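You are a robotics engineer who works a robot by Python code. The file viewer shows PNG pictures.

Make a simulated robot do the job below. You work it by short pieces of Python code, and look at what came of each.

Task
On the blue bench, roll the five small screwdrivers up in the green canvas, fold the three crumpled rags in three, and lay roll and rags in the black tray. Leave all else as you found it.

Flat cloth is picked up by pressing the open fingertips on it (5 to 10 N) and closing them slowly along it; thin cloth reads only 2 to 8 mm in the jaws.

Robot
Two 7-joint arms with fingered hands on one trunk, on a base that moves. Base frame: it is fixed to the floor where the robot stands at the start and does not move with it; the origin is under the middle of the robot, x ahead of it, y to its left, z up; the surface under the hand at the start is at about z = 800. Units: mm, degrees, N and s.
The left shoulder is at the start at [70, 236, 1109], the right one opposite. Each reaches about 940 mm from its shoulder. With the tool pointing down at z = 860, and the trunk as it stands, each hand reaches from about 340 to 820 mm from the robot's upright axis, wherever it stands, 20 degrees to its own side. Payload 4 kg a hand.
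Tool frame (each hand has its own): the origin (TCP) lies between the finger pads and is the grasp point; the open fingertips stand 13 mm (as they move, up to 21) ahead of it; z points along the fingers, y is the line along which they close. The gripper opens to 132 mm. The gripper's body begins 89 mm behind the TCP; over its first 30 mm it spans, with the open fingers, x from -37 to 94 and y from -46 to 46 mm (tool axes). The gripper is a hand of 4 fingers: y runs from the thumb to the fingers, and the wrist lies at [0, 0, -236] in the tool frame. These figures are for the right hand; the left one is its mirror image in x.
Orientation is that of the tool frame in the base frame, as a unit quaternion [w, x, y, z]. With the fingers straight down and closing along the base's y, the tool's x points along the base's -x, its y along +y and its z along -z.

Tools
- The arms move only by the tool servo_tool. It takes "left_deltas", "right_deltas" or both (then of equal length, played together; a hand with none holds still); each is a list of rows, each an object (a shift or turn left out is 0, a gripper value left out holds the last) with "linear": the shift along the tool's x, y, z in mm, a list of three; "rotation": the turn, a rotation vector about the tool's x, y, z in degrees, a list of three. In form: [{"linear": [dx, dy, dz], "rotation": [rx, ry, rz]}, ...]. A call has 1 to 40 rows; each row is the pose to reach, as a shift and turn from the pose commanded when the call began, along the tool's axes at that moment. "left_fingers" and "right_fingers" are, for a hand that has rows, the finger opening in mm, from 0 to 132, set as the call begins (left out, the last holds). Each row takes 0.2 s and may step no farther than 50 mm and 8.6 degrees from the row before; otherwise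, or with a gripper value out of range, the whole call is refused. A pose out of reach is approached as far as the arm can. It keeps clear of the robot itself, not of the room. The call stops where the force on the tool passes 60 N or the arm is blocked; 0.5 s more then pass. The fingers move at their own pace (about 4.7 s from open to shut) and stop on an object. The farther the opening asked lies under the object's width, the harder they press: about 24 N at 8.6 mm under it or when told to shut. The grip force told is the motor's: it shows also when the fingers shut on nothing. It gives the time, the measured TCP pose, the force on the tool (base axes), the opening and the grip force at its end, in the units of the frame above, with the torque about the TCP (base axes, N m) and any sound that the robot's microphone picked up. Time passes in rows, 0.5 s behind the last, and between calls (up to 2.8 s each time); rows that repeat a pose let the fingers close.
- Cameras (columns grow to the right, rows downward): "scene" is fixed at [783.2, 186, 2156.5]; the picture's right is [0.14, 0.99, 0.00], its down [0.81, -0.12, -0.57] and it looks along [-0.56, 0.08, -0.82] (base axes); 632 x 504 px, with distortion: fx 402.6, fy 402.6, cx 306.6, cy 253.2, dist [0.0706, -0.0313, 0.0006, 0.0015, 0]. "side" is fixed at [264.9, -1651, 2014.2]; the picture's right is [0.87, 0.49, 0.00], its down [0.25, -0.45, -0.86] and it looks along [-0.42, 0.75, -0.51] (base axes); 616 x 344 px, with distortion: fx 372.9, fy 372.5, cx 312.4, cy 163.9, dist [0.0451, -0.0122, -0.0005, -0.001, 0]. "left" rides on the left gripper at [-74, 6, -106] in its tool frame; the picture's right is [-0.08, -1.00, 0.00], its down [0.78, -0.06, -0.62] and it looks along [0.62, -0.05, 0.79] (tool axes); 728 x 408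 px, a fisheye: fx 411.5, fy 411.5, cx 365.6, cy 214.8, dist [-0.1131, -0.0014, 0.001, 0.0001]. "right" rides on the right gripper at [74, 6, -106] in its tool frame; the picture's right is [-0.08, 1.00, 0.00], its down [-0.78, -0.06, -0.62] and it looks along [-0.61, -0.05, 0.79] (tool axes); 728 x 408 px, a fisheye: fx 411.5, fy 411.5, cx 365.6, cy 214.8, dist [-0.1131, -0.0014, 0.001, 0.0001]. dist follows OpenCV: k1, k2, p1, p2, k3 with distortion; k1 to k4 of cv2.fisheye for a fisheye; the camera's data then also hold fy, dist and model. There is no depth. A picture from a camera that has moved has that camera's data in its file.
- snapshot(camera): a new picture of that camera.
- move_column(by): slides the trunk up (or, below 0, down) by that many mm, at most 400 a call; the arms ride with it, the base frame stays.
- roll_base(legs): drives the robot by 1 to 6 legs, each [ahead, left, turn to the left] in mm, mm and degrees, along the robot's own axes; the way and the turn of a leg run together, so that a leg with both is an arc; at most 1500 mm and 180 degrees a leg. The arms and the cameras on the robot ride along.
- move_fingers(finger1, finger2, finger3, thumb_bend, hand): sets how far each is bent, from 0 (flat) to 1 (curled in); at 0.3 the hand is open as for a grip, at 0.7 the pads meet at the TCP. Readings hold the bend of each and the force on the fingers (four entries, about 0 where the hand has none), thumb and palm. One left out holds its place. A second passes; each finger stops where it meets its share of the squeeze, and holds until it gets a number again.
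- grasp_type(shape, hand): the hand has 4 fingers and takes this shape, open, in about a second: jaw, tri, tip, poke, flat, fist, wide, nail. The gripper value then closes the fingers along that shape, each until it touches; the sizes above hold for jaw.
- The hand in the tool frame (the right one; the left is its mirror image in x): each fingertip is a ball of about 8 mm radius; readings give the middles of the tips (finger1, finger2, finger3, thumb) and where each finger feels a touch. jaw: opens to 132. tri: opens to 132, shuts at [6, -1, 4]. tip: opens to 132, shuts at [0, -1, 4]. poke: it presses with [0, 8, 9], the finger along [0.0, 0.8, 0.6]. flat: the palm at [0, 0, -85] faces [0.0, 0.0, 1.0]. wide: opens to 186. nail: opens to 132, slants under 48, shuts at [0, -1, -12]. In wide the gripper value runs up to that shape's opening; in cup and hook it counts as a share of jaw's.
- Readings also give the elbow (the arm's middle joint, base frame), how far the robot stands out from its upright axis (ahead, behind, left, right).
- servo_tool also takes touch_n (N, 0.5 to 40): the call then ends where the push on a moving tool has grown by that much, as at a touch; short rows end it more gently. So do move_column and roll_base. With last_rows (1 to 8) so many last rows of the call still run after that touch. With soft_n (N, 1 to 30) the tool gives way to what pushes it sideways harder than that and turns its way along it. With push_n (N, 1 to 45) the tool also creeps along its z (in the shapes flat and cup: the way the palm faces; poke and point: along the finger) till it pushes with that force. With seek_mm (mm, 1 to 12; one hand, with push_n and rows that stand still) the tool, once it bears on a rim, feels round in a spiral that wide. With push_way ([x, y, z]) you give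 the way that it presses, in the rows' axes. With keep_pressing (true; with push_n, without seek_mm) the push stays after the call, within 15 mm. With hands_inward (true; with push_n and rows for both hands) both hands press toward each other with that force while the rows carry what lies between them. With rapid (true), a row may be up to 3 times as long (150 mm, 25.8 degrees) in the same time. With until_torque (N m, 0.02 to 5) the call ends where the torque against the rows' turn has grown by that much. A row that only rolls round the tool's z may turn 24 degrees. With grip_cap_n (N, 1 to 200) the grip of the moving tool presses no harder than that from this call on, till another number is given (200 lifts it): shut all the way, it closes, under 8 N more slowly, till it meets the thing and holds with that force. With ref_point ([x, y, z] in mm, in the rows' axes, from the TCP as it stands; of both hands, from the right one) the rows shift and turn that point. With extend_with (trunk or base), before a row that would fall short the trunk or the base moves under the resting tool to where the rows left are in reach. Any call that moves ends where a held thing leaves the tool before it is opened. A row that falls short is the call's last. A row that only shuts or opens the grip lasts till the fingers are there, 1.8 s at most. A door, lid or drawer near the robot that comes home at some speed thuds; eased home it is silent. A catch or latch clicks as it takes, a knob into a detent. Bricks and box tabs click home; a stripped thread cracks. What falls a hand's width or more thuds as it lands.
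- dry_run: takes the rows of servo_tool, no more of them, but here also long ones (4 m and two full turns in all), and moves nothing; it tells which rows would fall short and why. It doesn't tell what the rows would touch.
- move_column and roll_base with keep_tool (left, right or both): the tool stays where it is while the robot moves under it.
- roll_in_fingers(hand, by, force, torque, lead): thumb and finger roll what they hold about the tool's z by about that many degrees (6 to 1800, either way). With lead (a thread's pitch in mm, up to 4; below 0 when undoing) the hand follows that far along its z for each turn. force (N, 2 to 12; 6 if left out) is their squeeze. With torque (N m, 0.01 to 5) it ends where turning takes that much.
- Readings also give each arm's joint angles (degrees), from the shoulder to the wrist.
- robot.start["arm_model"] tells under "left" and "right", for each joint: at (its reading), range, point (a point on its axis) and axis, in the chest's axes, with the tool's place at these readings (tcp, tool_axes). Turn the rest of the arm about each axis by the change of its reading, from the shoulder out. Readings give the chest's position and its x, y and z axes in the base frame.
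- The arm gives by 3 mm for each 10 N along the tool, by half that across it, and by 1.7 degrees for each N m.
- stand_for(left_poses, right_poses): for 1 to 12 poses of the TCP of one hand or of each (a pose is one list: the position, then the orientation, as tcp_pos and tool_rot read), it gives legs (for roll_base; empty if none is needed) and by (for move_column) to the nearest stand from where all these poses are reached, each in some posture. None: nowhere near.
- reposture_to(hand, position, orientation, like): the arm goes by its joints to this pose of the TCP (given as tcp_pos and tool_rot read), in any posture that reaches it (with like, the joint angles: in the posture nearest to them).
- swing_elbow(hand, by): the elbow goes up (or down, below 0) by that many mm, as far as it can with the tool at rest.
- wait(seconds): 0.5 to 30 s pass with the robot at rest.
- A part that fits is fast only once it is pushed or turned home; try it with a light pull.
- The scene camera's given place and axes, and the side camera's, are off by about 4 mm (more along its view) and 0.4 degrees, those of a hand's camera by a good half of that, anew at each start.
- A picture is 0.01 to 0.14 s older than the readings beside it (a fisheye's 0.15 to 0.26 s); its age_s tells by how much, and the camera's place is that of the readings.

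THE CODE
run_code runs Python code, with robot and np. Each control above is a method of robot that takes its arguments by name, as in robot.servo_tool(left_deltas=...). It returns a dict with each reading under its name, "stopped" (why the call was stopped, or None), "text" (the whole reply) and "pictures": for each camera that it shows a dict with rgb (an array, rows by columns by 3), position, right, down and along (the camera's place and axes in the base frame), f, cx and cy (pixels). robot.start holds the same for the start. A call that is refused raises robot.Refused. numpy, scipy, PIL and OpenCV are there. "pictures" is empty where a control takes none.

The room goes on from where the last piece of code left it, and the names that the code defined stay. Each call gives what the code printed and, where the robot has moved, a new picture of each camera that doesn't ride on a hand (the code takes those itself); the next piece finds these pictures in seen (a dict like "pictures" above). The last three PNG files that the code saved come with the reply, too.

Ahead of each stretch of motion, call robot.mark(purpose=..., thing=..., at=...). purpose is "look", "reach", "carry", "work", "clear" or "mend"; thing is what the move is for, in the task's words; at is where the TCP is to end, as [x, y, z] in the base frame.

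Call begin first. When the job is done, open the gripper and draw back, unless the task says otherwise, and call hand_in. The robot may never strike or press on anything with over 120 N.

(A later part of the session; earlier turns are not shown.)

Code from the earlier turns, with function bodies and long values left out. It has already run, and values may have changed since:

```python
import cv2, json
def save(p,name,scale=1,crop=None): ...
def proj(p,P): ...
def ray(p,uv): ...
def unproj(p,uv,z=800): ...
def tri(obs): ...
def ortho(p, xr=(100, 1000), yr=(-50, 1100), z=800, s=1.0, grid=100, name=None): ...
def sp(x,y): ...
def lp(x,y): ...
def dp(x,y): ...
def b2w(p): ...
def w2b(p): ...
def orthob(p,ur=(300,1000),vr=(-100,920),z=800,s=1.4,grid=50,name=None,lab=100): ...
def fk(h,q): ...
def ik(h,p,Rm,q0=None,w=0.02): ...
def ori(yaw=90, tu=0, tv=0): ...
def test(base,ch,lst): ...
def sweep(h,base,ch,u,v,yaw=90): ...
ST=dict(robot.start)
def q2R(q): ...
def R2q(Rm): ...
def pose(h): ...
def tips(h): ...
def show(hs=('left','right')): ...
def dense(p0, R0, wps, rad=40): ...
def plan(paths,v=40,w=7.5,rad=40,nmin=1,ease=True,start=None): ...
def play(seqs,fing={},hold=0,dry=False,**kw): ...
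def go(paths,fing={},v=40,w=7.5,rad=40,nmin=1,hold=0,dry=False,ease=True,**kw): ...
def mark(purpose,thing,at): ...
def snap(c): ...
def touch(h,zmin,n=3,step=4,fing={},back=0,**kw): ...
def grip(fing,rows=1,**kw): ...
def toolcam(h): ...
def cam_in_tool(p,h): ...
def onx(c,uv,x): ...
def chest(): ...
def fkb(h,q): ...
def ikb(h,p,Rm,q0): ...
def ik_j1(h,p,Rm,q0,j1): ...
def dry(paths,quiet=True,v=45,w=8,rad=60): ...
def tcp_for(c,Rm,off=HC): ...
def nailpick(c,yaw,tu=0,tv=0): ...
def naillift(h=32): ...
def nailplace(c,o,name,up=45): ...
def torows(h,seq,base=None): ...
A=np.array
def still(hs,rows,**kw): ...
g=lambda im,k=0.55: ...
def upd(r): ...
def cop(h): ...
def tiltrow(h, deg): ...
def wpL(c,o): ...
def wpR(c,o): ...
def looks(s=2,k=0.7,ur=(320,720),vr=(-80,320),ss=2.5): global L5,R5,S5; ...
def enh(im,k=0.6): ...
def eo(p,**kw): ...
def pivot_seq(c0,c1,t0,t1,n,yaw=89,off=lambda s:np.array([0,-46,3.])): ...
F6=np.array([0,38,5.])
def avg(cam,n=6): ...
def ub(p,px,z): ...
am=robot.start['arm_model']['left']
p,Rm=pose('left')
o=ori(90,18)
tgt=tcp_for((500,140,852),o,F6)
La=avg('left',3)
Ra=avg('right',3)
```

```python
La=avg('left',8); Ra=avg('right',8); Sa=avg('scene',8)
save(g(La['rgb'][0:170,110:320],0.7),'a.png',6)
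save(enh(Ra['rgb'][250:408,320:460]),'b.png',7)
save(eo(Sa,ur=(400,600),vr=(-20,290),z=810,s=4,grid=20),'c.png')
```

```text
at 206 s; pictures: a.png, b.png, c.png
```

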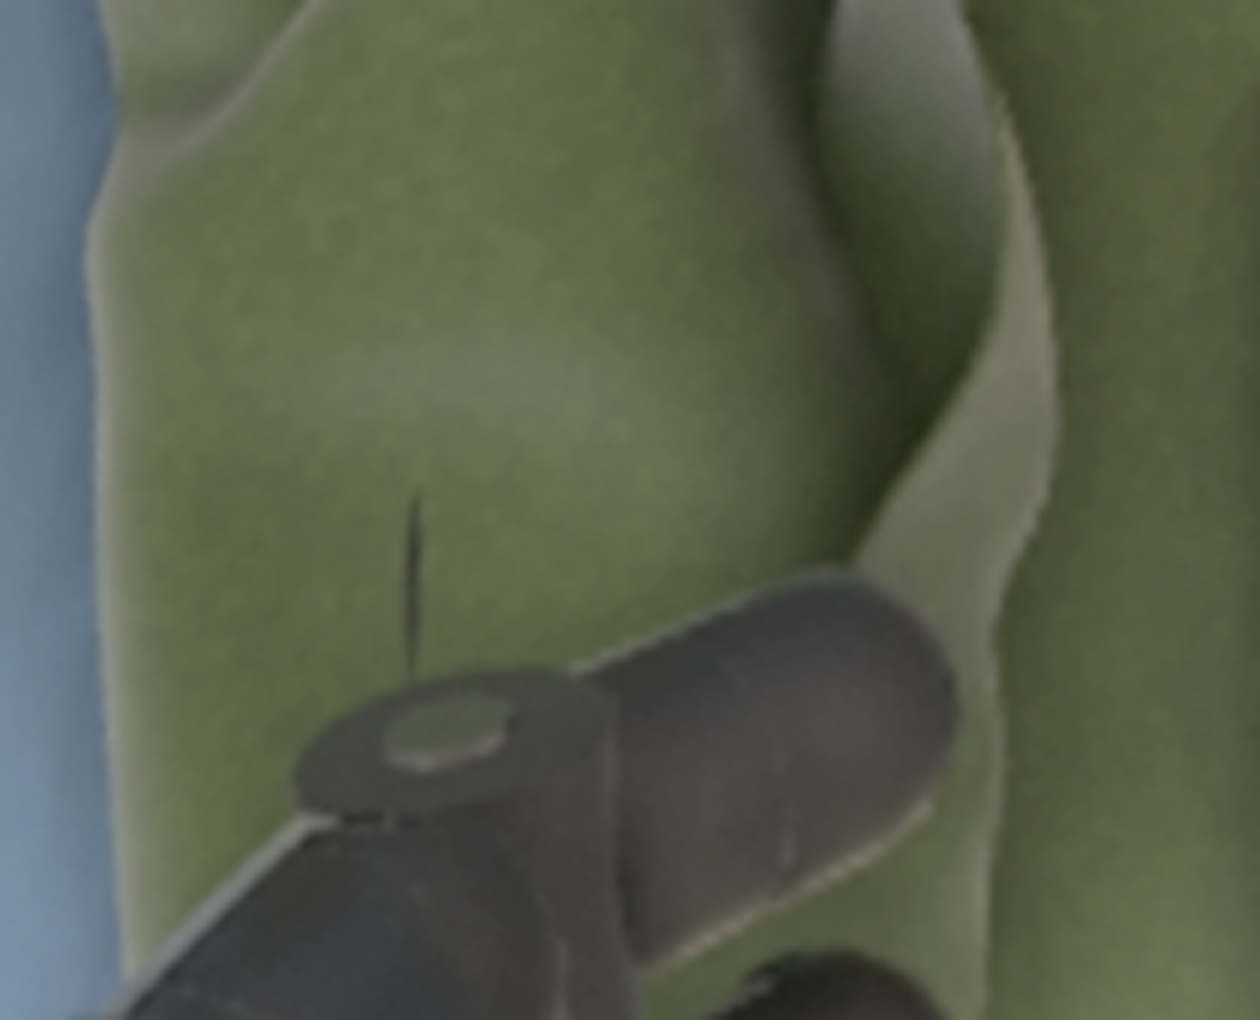

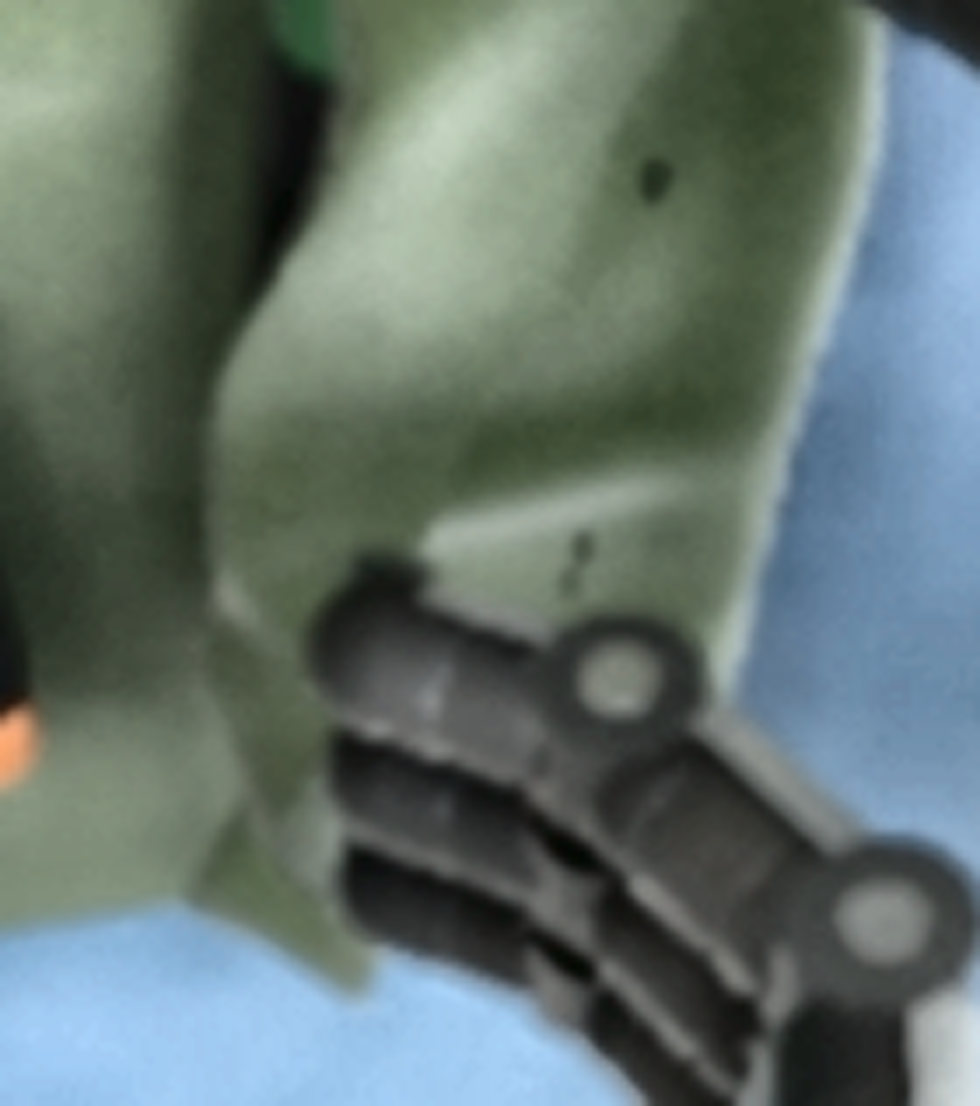

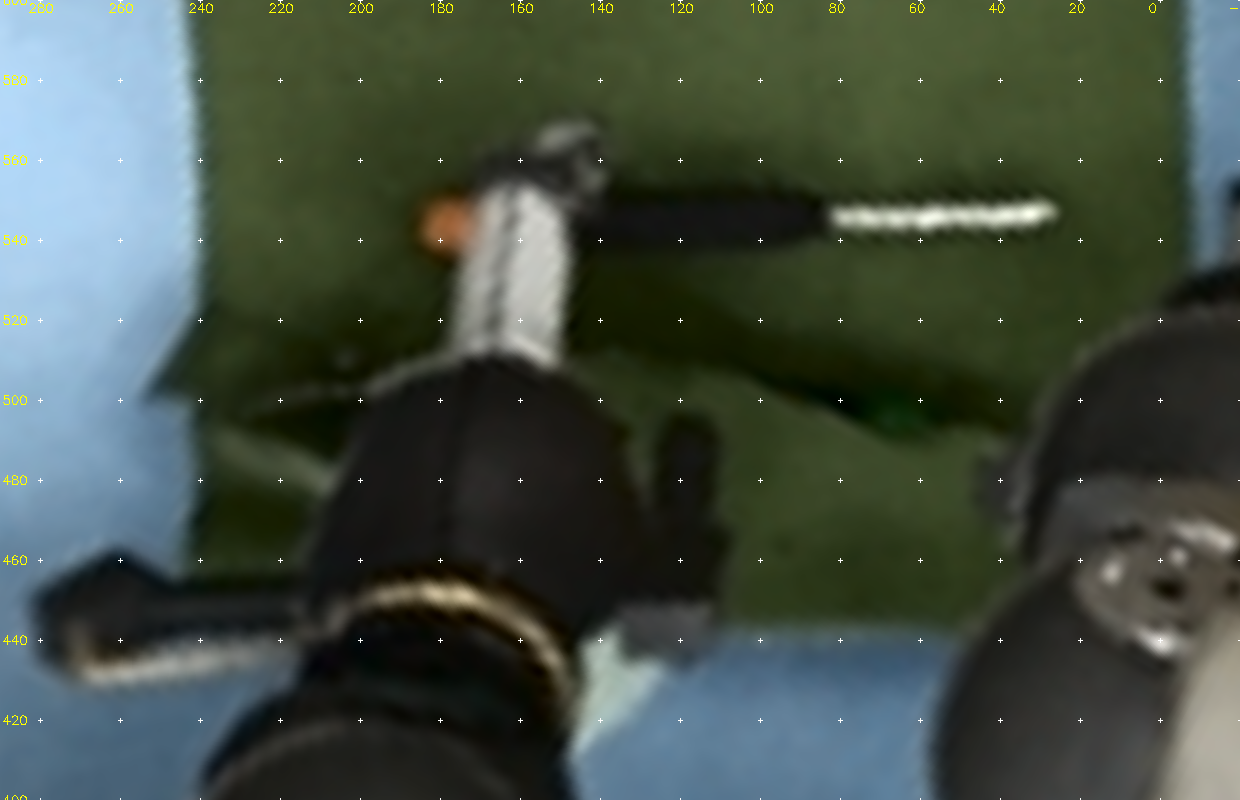

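```python
pts=[(110+x/6,y/6) for x,y in [(860,560),(930,440),(995,320),(1005,130),(960,5),(1058,400),(1000,620),(1000,800)]]
im=cv2.resize(enh(Ra['rgb'][250:408,320:460]),None,fx=7,fy=7,interpolation=cv2.INTER_CUBIC)
cols=[(255,0,0),(255,128,0),(255,255,0),(0,255,255),(0,0,255),(255,0,255),(255,255,255),(0,0,0)]
for px,c in zip(pts,cols):
    out=[]
    for z in [810,820,830,840,850]:
        P=unproj(La,px,z); uv=proj(Ra,P); out.append(w2b(P)[:2].round().tolist())
        q=(int((uv[0]-320+.5)*7),int((uv[1]-250+.5)*7)); cv2.circle(im,q,3,c,-1); cv2.putText(im,str(z-800),(q[0]+4,q[1]),cv2.FONT_HERSHEY_SIMPLEX,0.4,c,1)
    print(px,out)
save(im,'b.png')
```

```text
(253.33333333333334, 93.33333333333333) [[504.0, 153.0], [504.0, 157.0], [503.0, 161.0], [503.0, 165.0], [502.0, 169.0]]
(265.0, 73.33333333333333) [[509.0, 162.0], [508.0, 165.0], [507.0, 168.0], [507.0, 172.0], [506.0, 175.0]]
(275.83333333333337, 53.333333333333336) [[514.0, 170.0], [512.0, 173.0], [511.0, 176.0], [510.0, 178.0], [509.0, 181.0]]
(277.5, 21.666666666666668) [[514.0, 184.0], [513.0, 186.0], [512.0, 188.0], [510.0, 190.0], [509.0, 192.0]]
(270.0, 0.8333333333333334) [[511.0, 193.0], [510.0, 194.0], [509.0, 196.0], [508.0, 197.0], [507.0, 198.0]]
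(286.33333333333337, 66.66666666666667) [[518.0, 164.0], [517.0, 167.0], [515.0, 170.0], [514.0, 173.0], [512.0, 177.0]]
(276.66666666666663, 103.33333333333333) [[514.0, 147.0], [513.0, 152.0], [512.0, 156.0], [510.0, 160.0], [509.0, 164.0]]
(276.66666666666663, 133.33333333333334) [[514.0, 133.0], [513.0, 138.0], [511.0, 143.0], [510.0, 149.0], [509.0, 154.0]]
at 206 s; pictures: b.png
```

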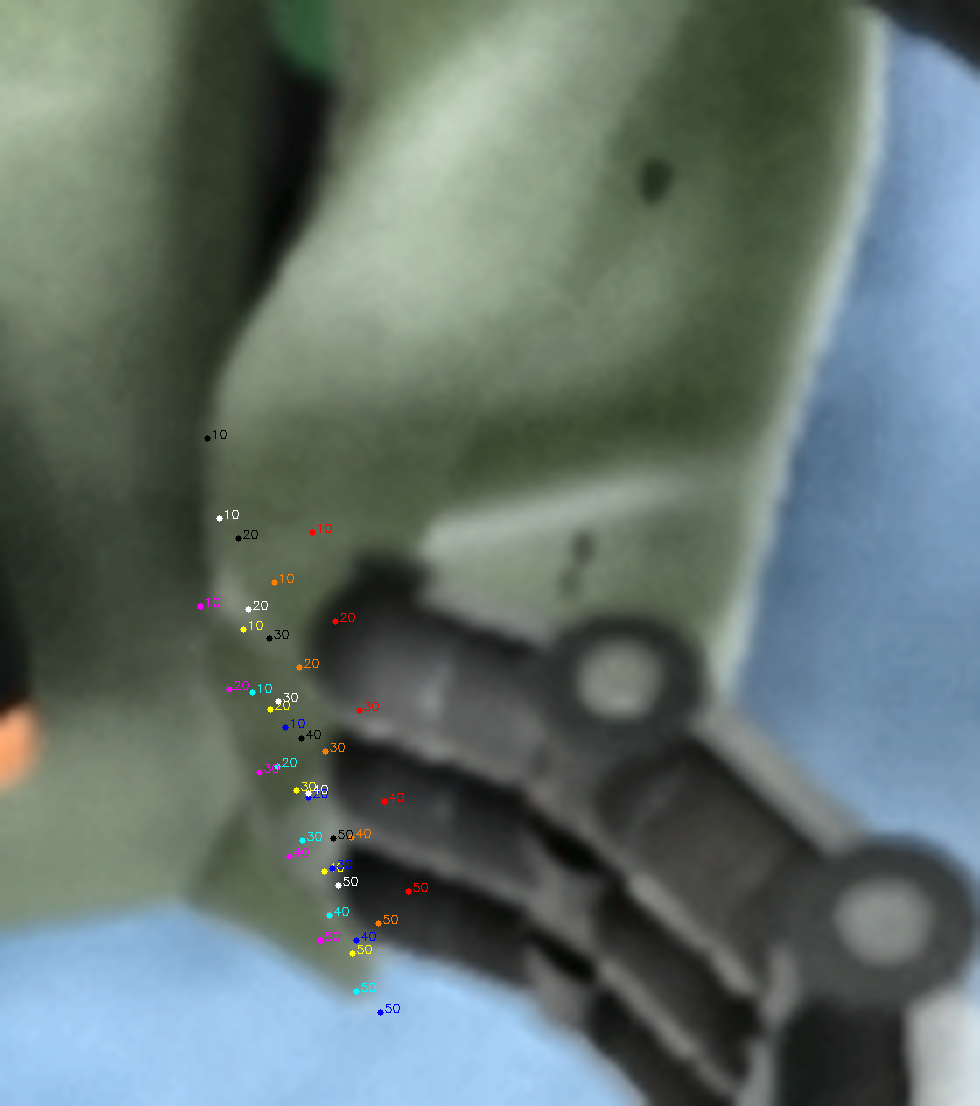

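```python
o=ori(90,18)
tgt=tcp_for((481,178,827),o,F6)
mark('mend','green canvas',tgt)
go({'left':[(tcp_for((483,172,848),o,F6),o),(tgt,o)]},v=16,rad=15)
show('left'); print(tips('left').round(1))
La=avg('left',3); Ra=avg('right',3)
save(np.vstack([enh(La['rgb']),enh(Ra['rgb'])]),'lr.png',2)
```

```text
t 207.0 stopped: None
left [516.1 177.9 842.9] z [ 0.31  0.   -0.95] y [-0.95  0.   -0.31] F [ 0.2 -0.2 -0.4] w 60.4 gf 0.1 ff [0.0, 0.0, 0.0, 0.2, 0.0, 0.0] q [117, 12, -120, 124, -62, -7, 18]
[[481.7 201.  826.2]
 [481.2 178.  825.7]
 [481.6 154.7 825.9]
 [554.6 178.4 851.5]]
at 207 s; pictures: scene, side, lr.png
```

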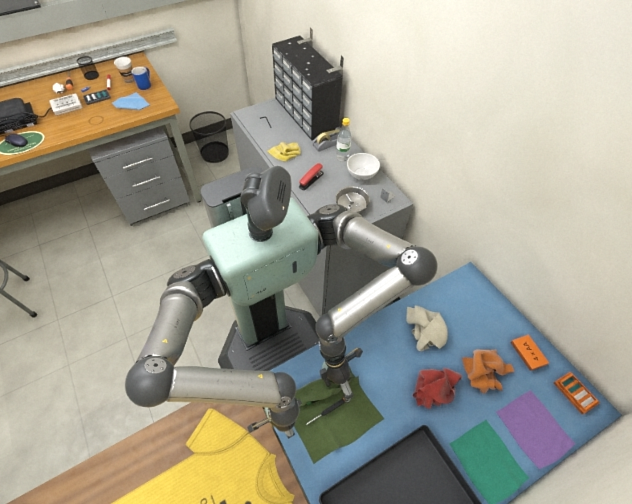

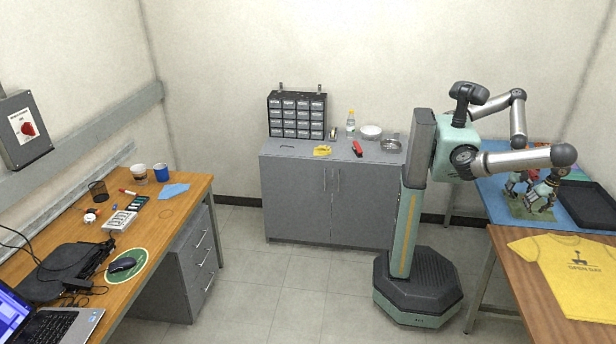

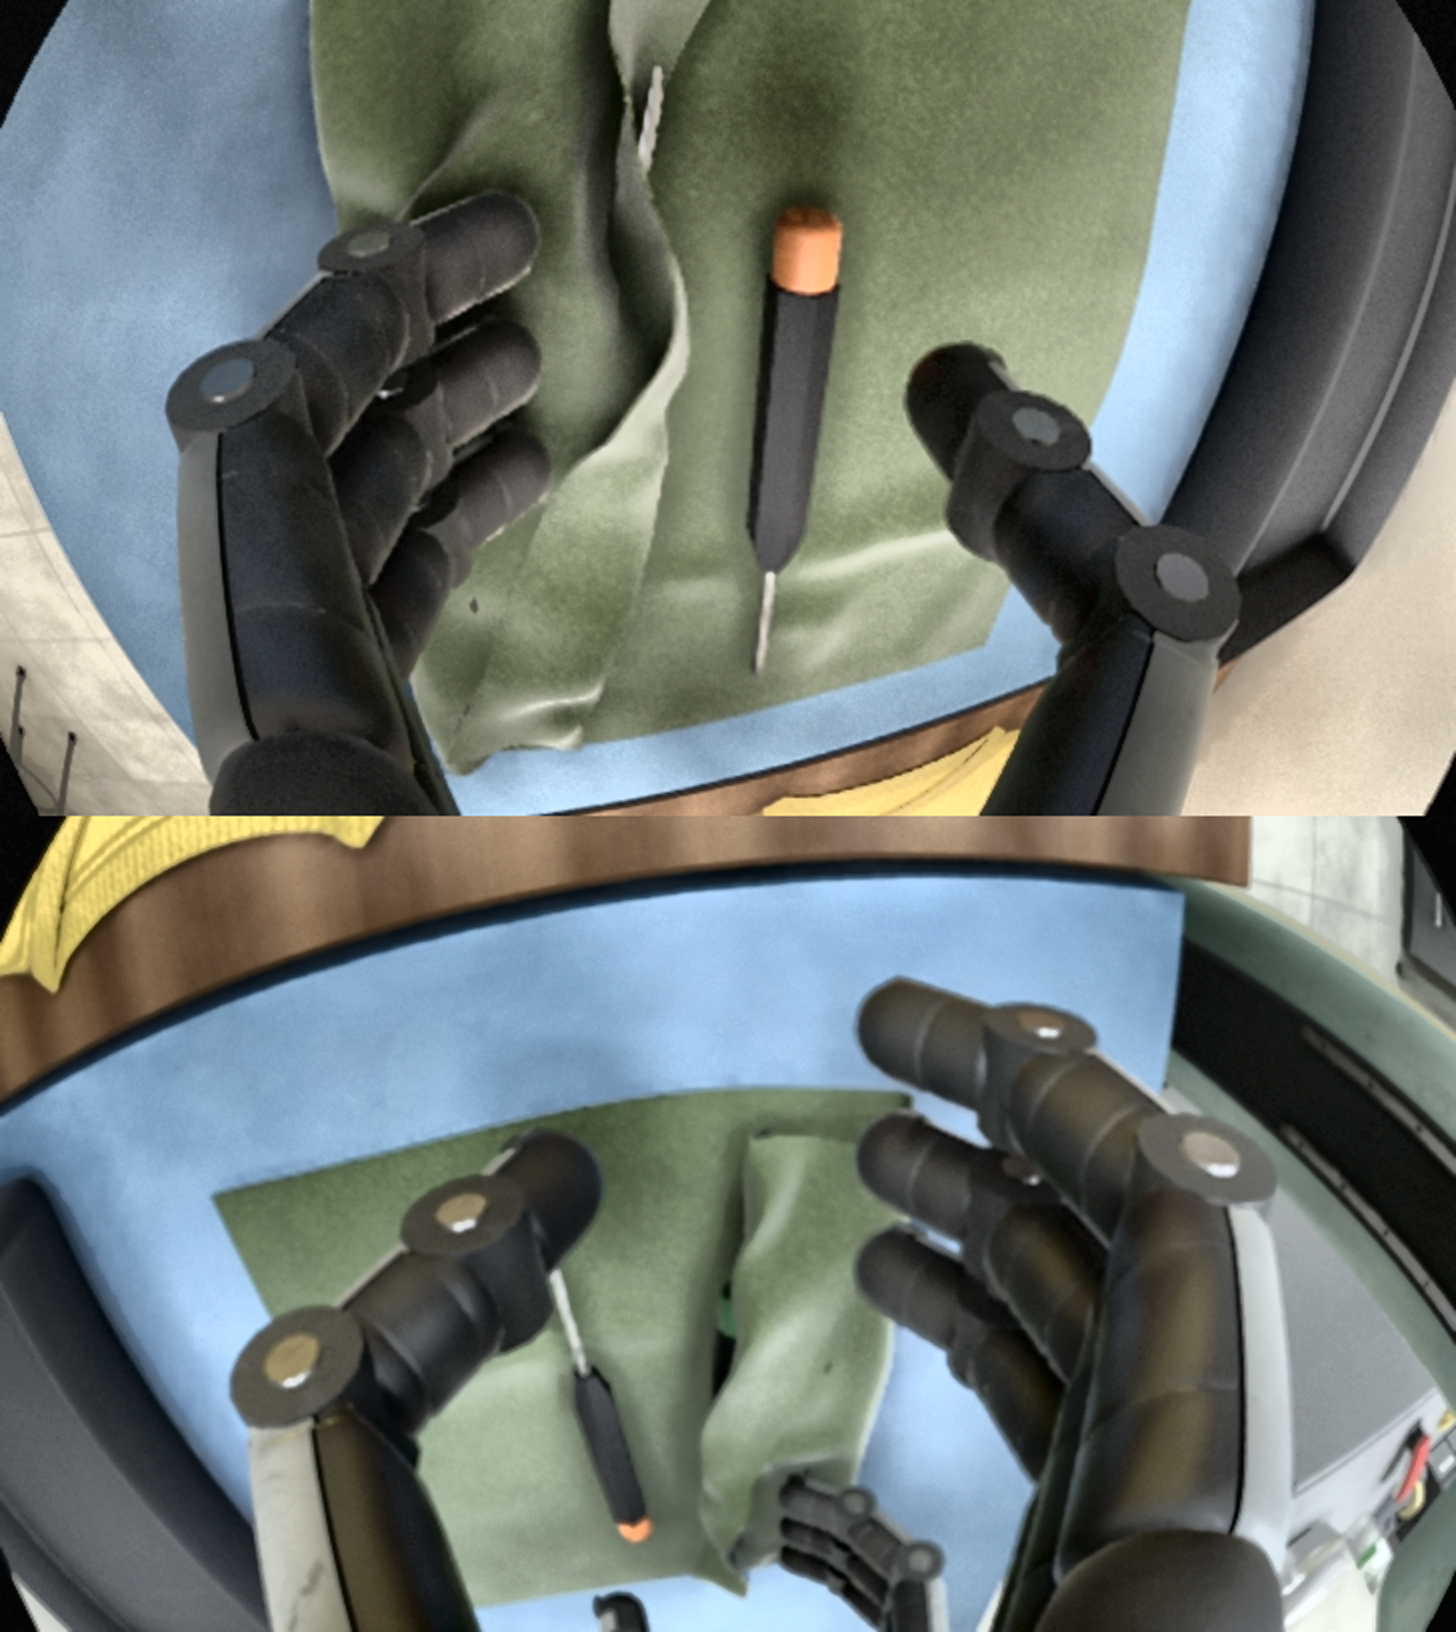

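```python
o=ori(90,18)
tgt=tcp_for((526,182,826),o,F6)
mark('work','green canvas',tgt)
go({'left':[(tcp_for((492,189,826),o,F6),o),(tcp_for((510,189,826),o,F6),o),(tgt,o)]},v=8,rad=8)
show('left'); print(tips('left').round(1))
La=avg('left',3); Ra=avg('right',3)
save(np.vstack([enh(La['rgb']),enh(Ra['rgb'])]),'lr.png',2)
```

```text
t 208.9 stopped: None
left [559.9 181.9 843.1] z [ 0.31 -0.01 -0.95] y [-0.95 -0.   -0.31] F [0.1 0.2 0. ] w 60.4 gf 0.1 ff [0.1, 0.0, 0.0, 0.1, 0.1, 0.0] q [116, 14, -121, 117, -60, -6, 9]
[[525.6 204.9 826.1]
 [525.  181.9 825.9]
 [525.4 158.6 826.4]
 [598.4 182.5 851.7]]
at 209 s; pictures: scene, side, lr.png
```

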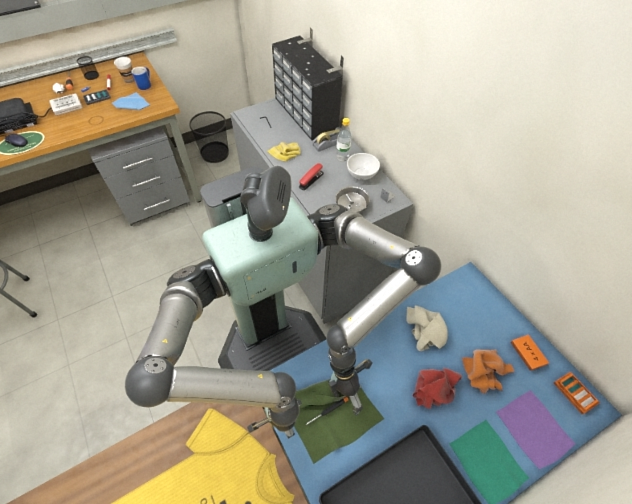

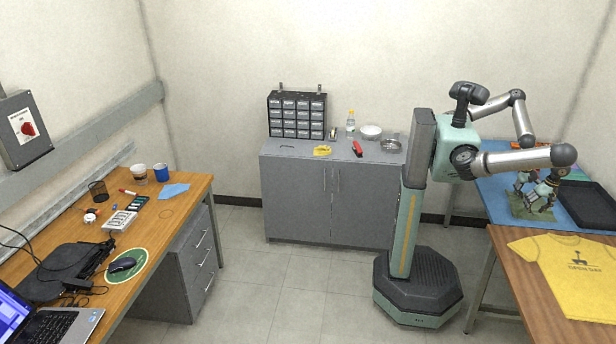

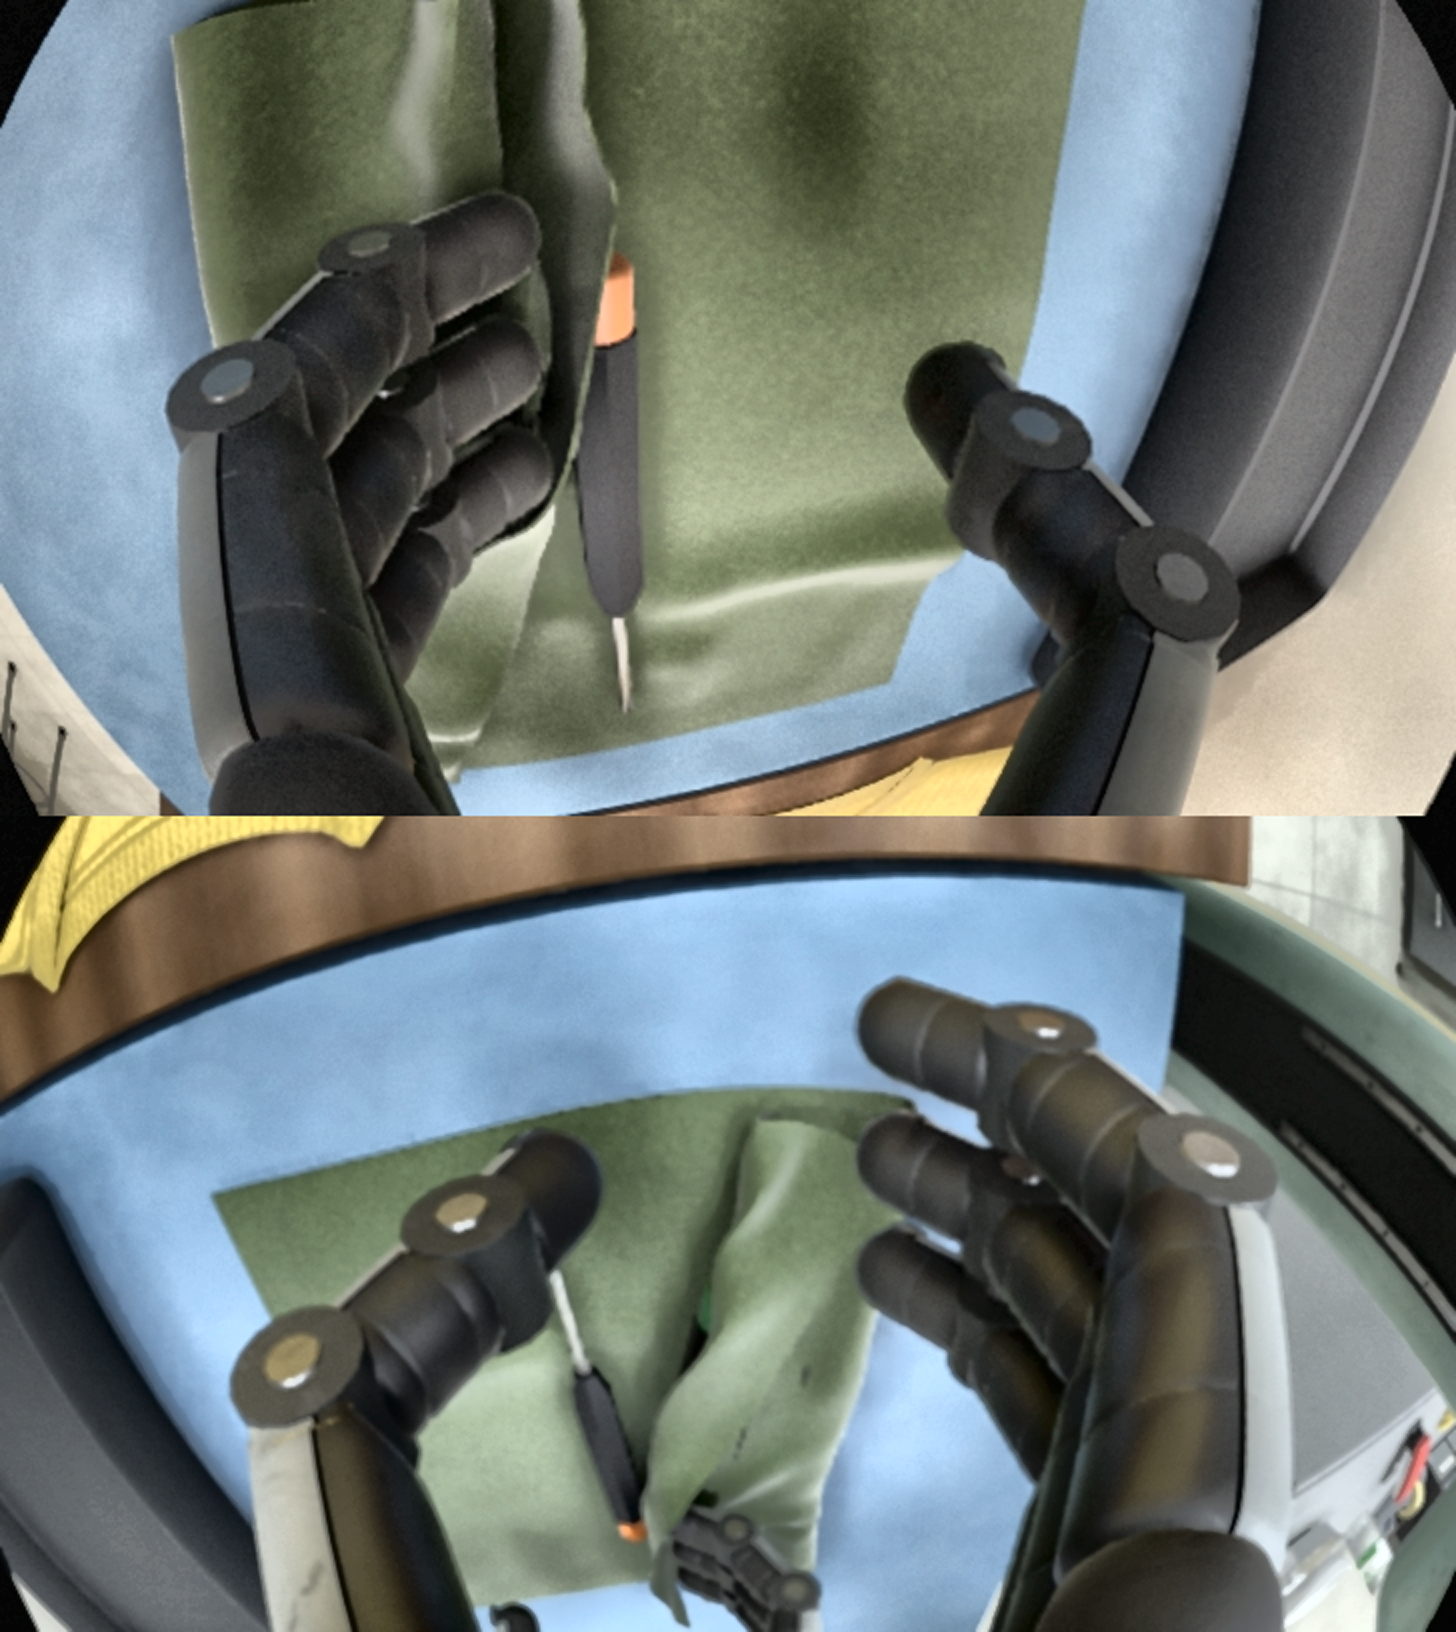

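```python
f0=tips('left')[1]
n=11; seq=[]
for i in range(n):
    t=(i+1)/n; o=ori(90,18-8*t)
    seq.append((tcp_for(A([525.,182,826-1.0*t]),o,A([0,38-30*t,5.])),o))
mark('reach','green canvas',seq[-1][0])
play({'left':seq},fing={'left':0},hold=2,grip_cap_n=20)
show('left'); print(tips('left').round(1))
La=avg('left',3); Ra=avg('right',3)
save(np.vstack([enh(La['rgb']),enh(Ra['rgb'])]),'lr.png',2)
```

```text
t 212.0 stopped: None
left [532.1 181.8 830.8] z [ 0.17 -0.   -0.98] y [-0.98  0.   -0.17] F [-0.2 -0.5 -0.7] w 0.0 gf 19.8 ff [0.1, 0.0, 0.1, 0.1, 0.1, 0.0] q [115, 15, -121, 116, -60, 2, 8]
[[539.9 205.  831.6]
 [524.6 181.3 821.8]
 [537.4 159.2 830.2]
 [536.6 181.5 828.4]]
at 212 s; pictures: scene, side, lr.png
```

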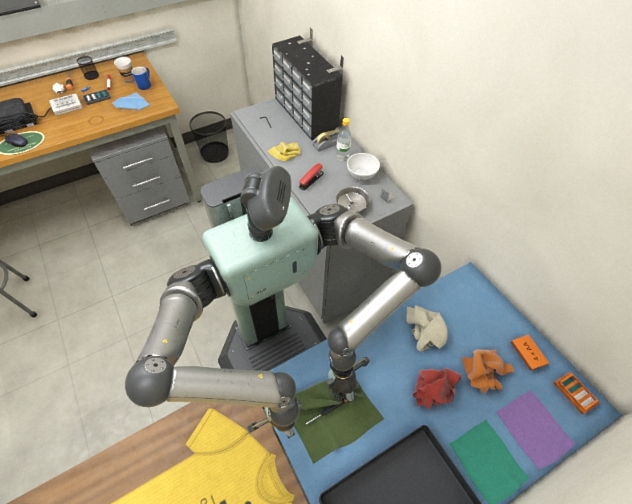

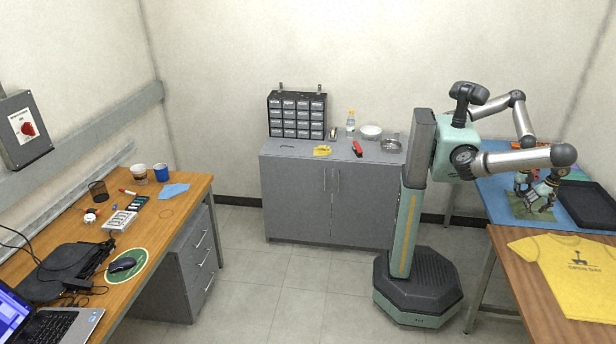

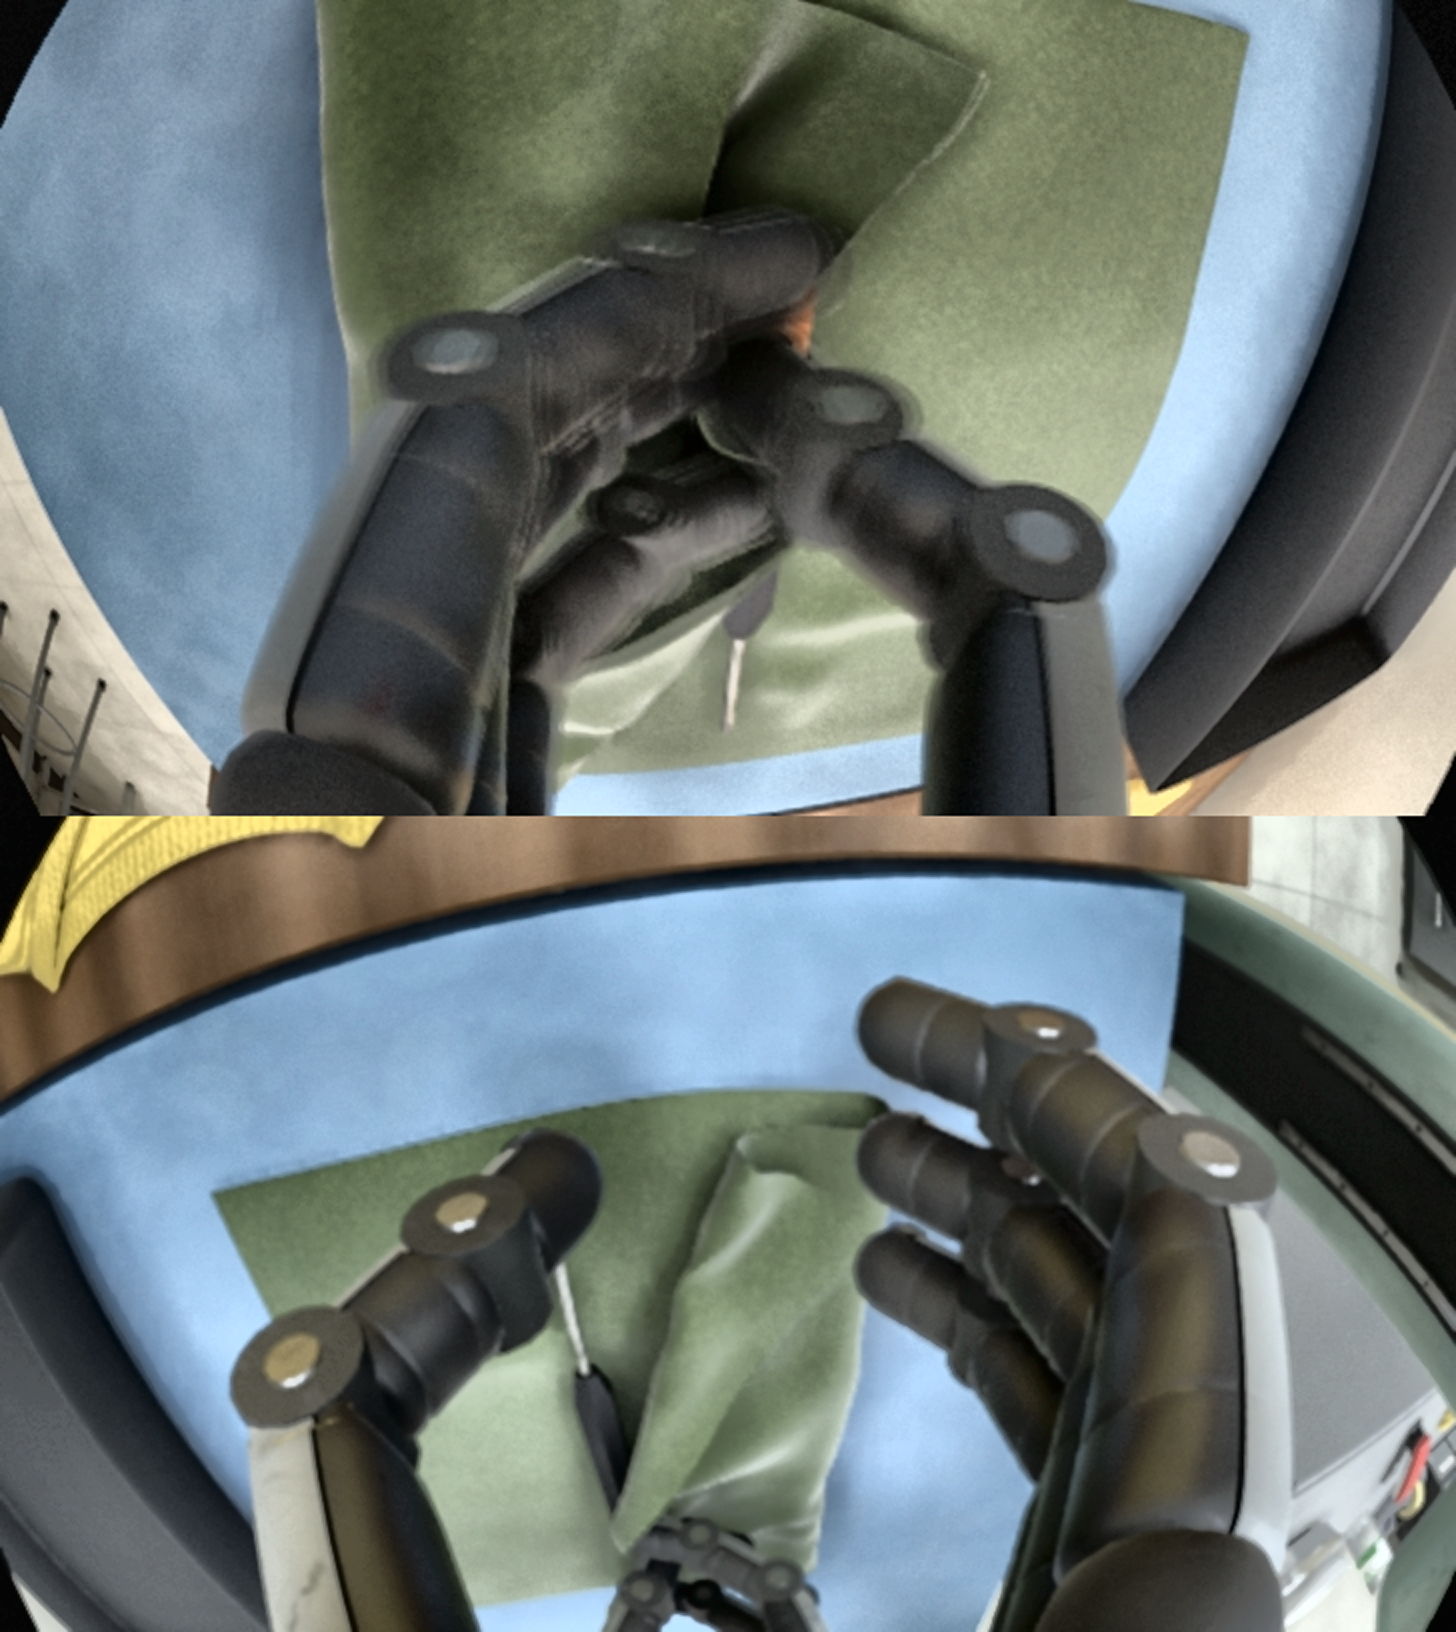

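```python
r=robot.snapshot(camera='left'); upd(r) if 'left_tcp_pos' in r else None
show('left'); print(tips('left').round(1))
La=avg('left',3); Ra=avg('right',3); Sa=avg('scene',3)
save(np.vstack([enh(La['rgb']),enh(Ra['rgb'])]),'lr.png',2)
save(np.hstack([eo(Ra,ur=(400,600),vr=(-20,280),z=812,s=2.8,grid=20),eo(Sa,ur=(400,600),vr=(-20,280),z=812,s=2.8,grid=20)]),'a.png')
```

```text
t 212.0 stopped: None
left [532.1 181.8 830.8] z [ 0.17 -0.   -0.98] y [-0.98  0.   -0.17] F [-0.2 -0.5 -0.7] w 0.0 gf 19.8 ff [0.1, 0.0, 0.1, 0.1, 0.1, 0.0] q [115, 15, -121, 116, -60, 2, 8]
[[539.9 205.  831.6]
 [524.6 181.3 821.8]
 [537.4 159.2 830.2]
 [536.6 181.5 828.4]]
at 212 s; pictures: lr.png, a.png
```

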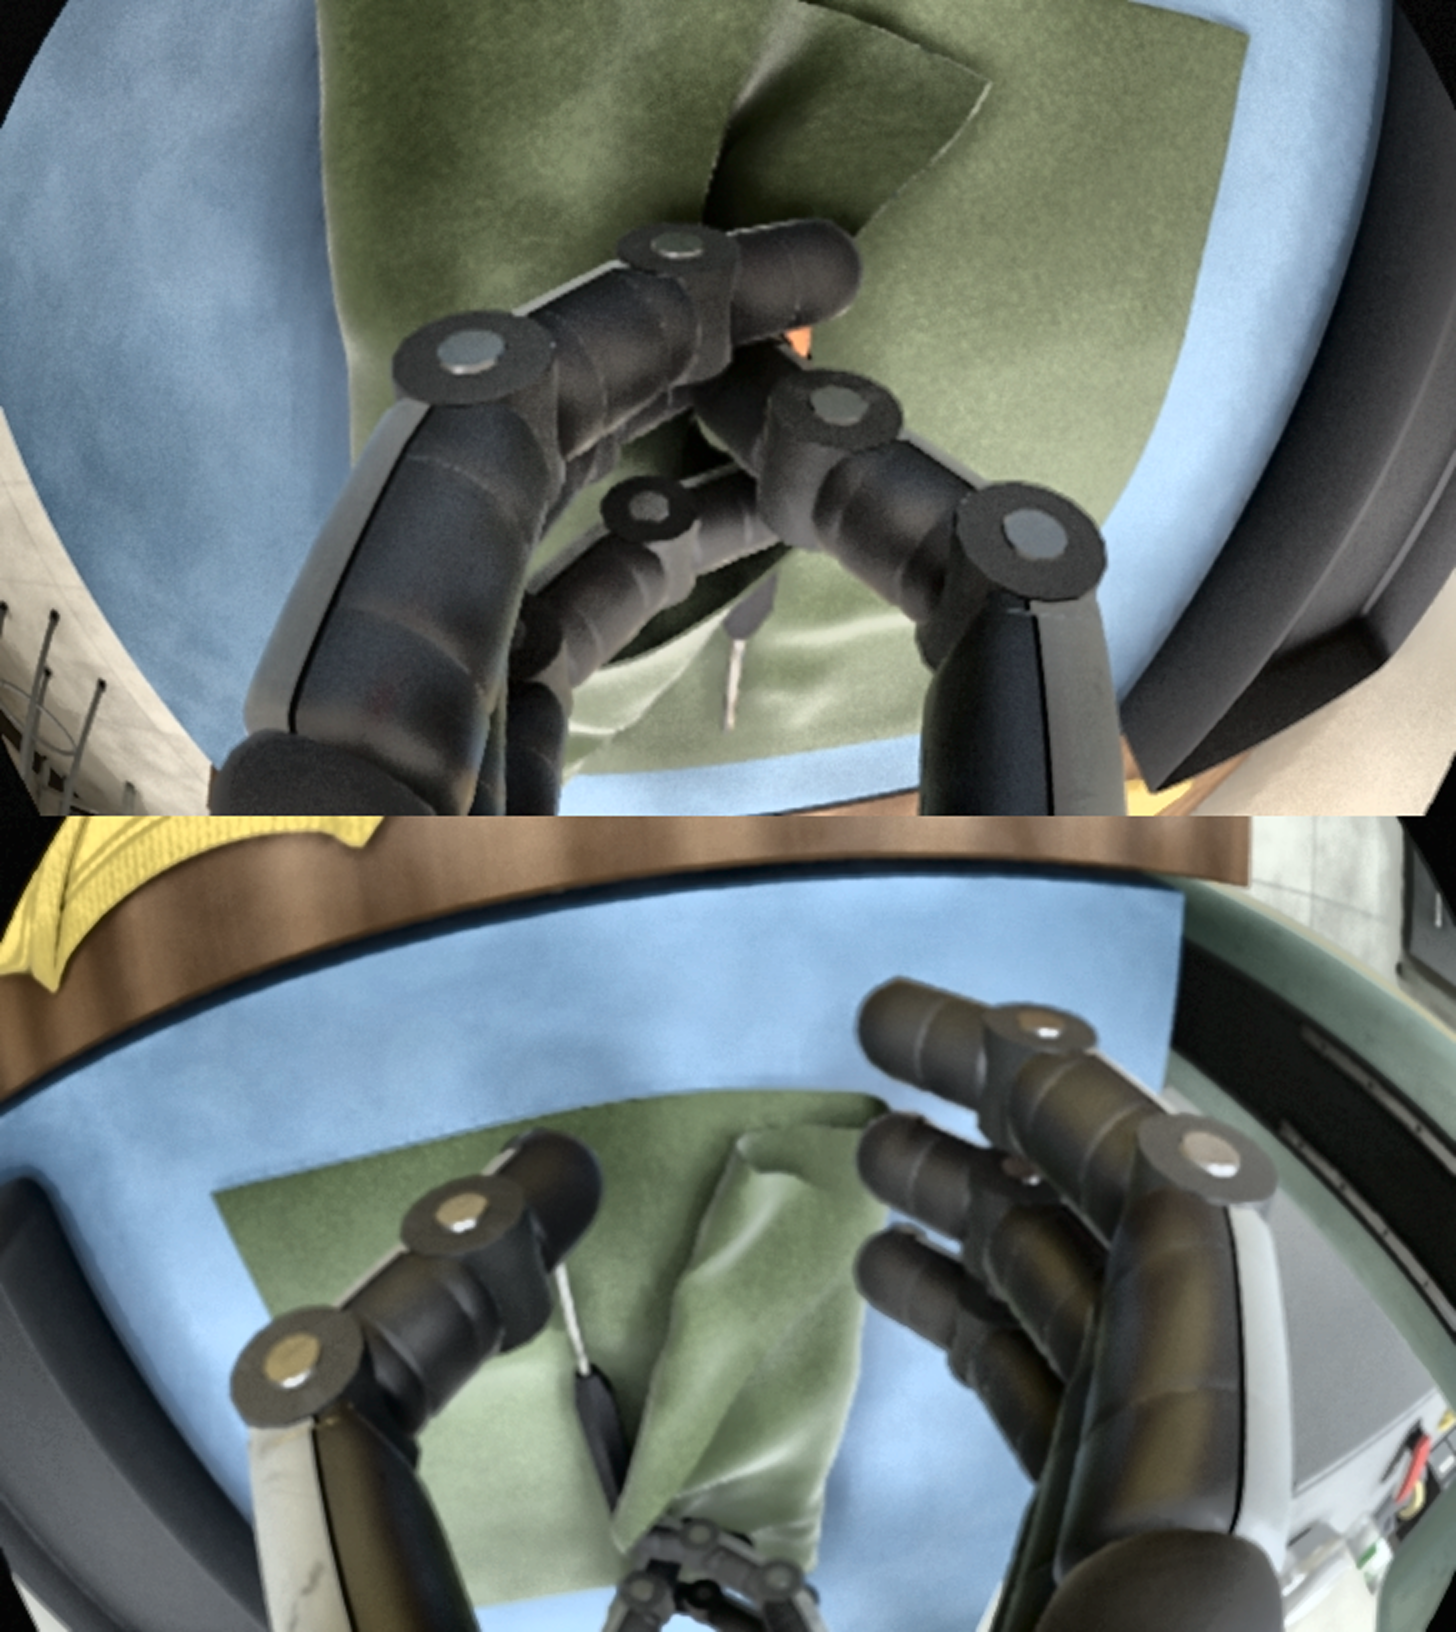

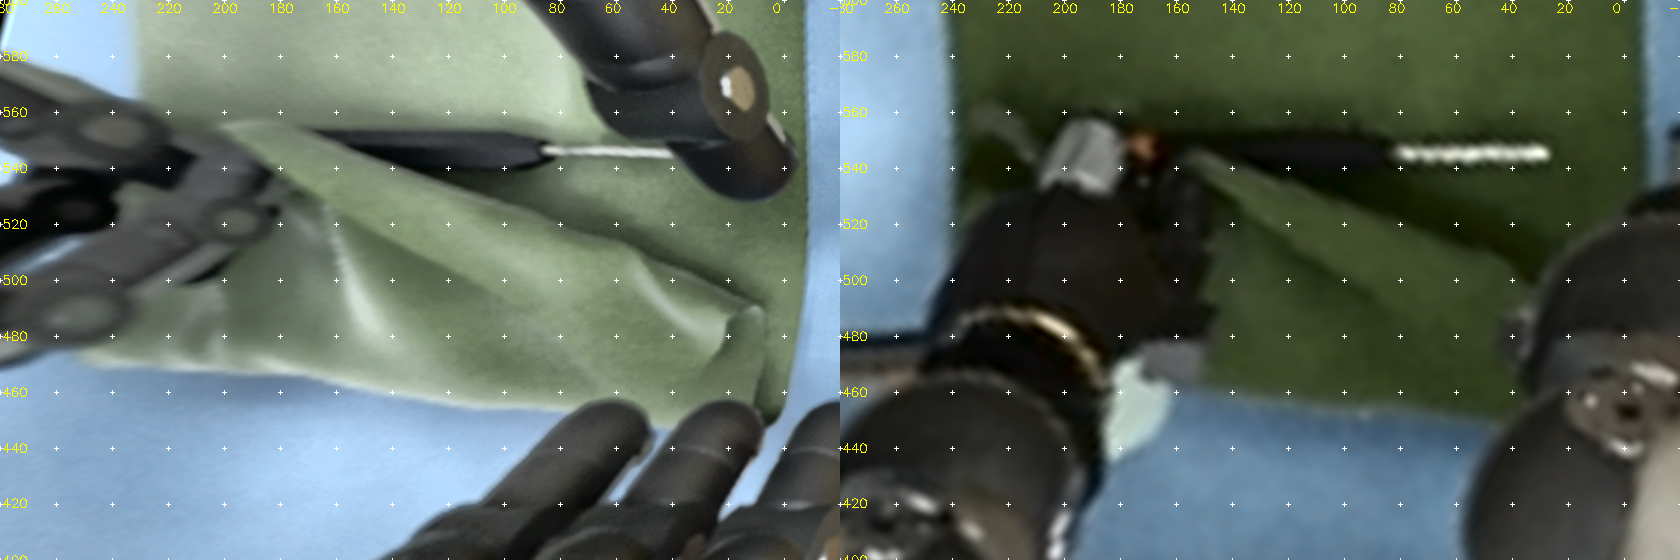

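```python
n=10; seq=[]
for i in range(n):
    t=(i+1)/n; o=ori(90,10+8*t)
    seq.append((tcp_for(A([527.,181-6*t,826.]),o,A([0,6+30*t,5.])),o))
o=ori(90,18)
wp=A([[526,175],[514,140],[499,113.]])
for a,b in zip(wp[:-1],wp[1:]):
    k=int(np.ceil(np.linalg.norm(b-a)/8))
    for j in range(k):
        c=a+(b-a)*(j+1)/k; seq.append((tcp_for(A([c[0],c[1],826.]),o,F6),o))
mark('work','green canvas',seq[-1][0])
play({'left':seq},fing={'left':60})
show('left'); print(tips('left').round(1))
La=avg('left',2); Ra=avg('right',2); Sa=avg('scene',2)
save(np.vstack([enh(La['rgb']),enh(Ra['rgb'])]),'lr.png',2)
```

```text
t 216.5 stopped: None
left [533.9 112.  841.7] z [ 0.31  0.   -0.95] y [-0.95  0.   -0.31] F [ 0.3 -0.4 -0.2] w 59.7 gf 0.0 ff [0.1, 0.0, 0.0, 0.1, 0.0, 0.0] q [115, 2, -117, 113, -63, -4, 18]
[[499.1 135.8 825.8]
 [499.6 112.5 825. ]
 [499.6  88.7 825.5]
 [573.1 111.6 850.2]]
at 216 s; pictures: scene, side, lr.png
```

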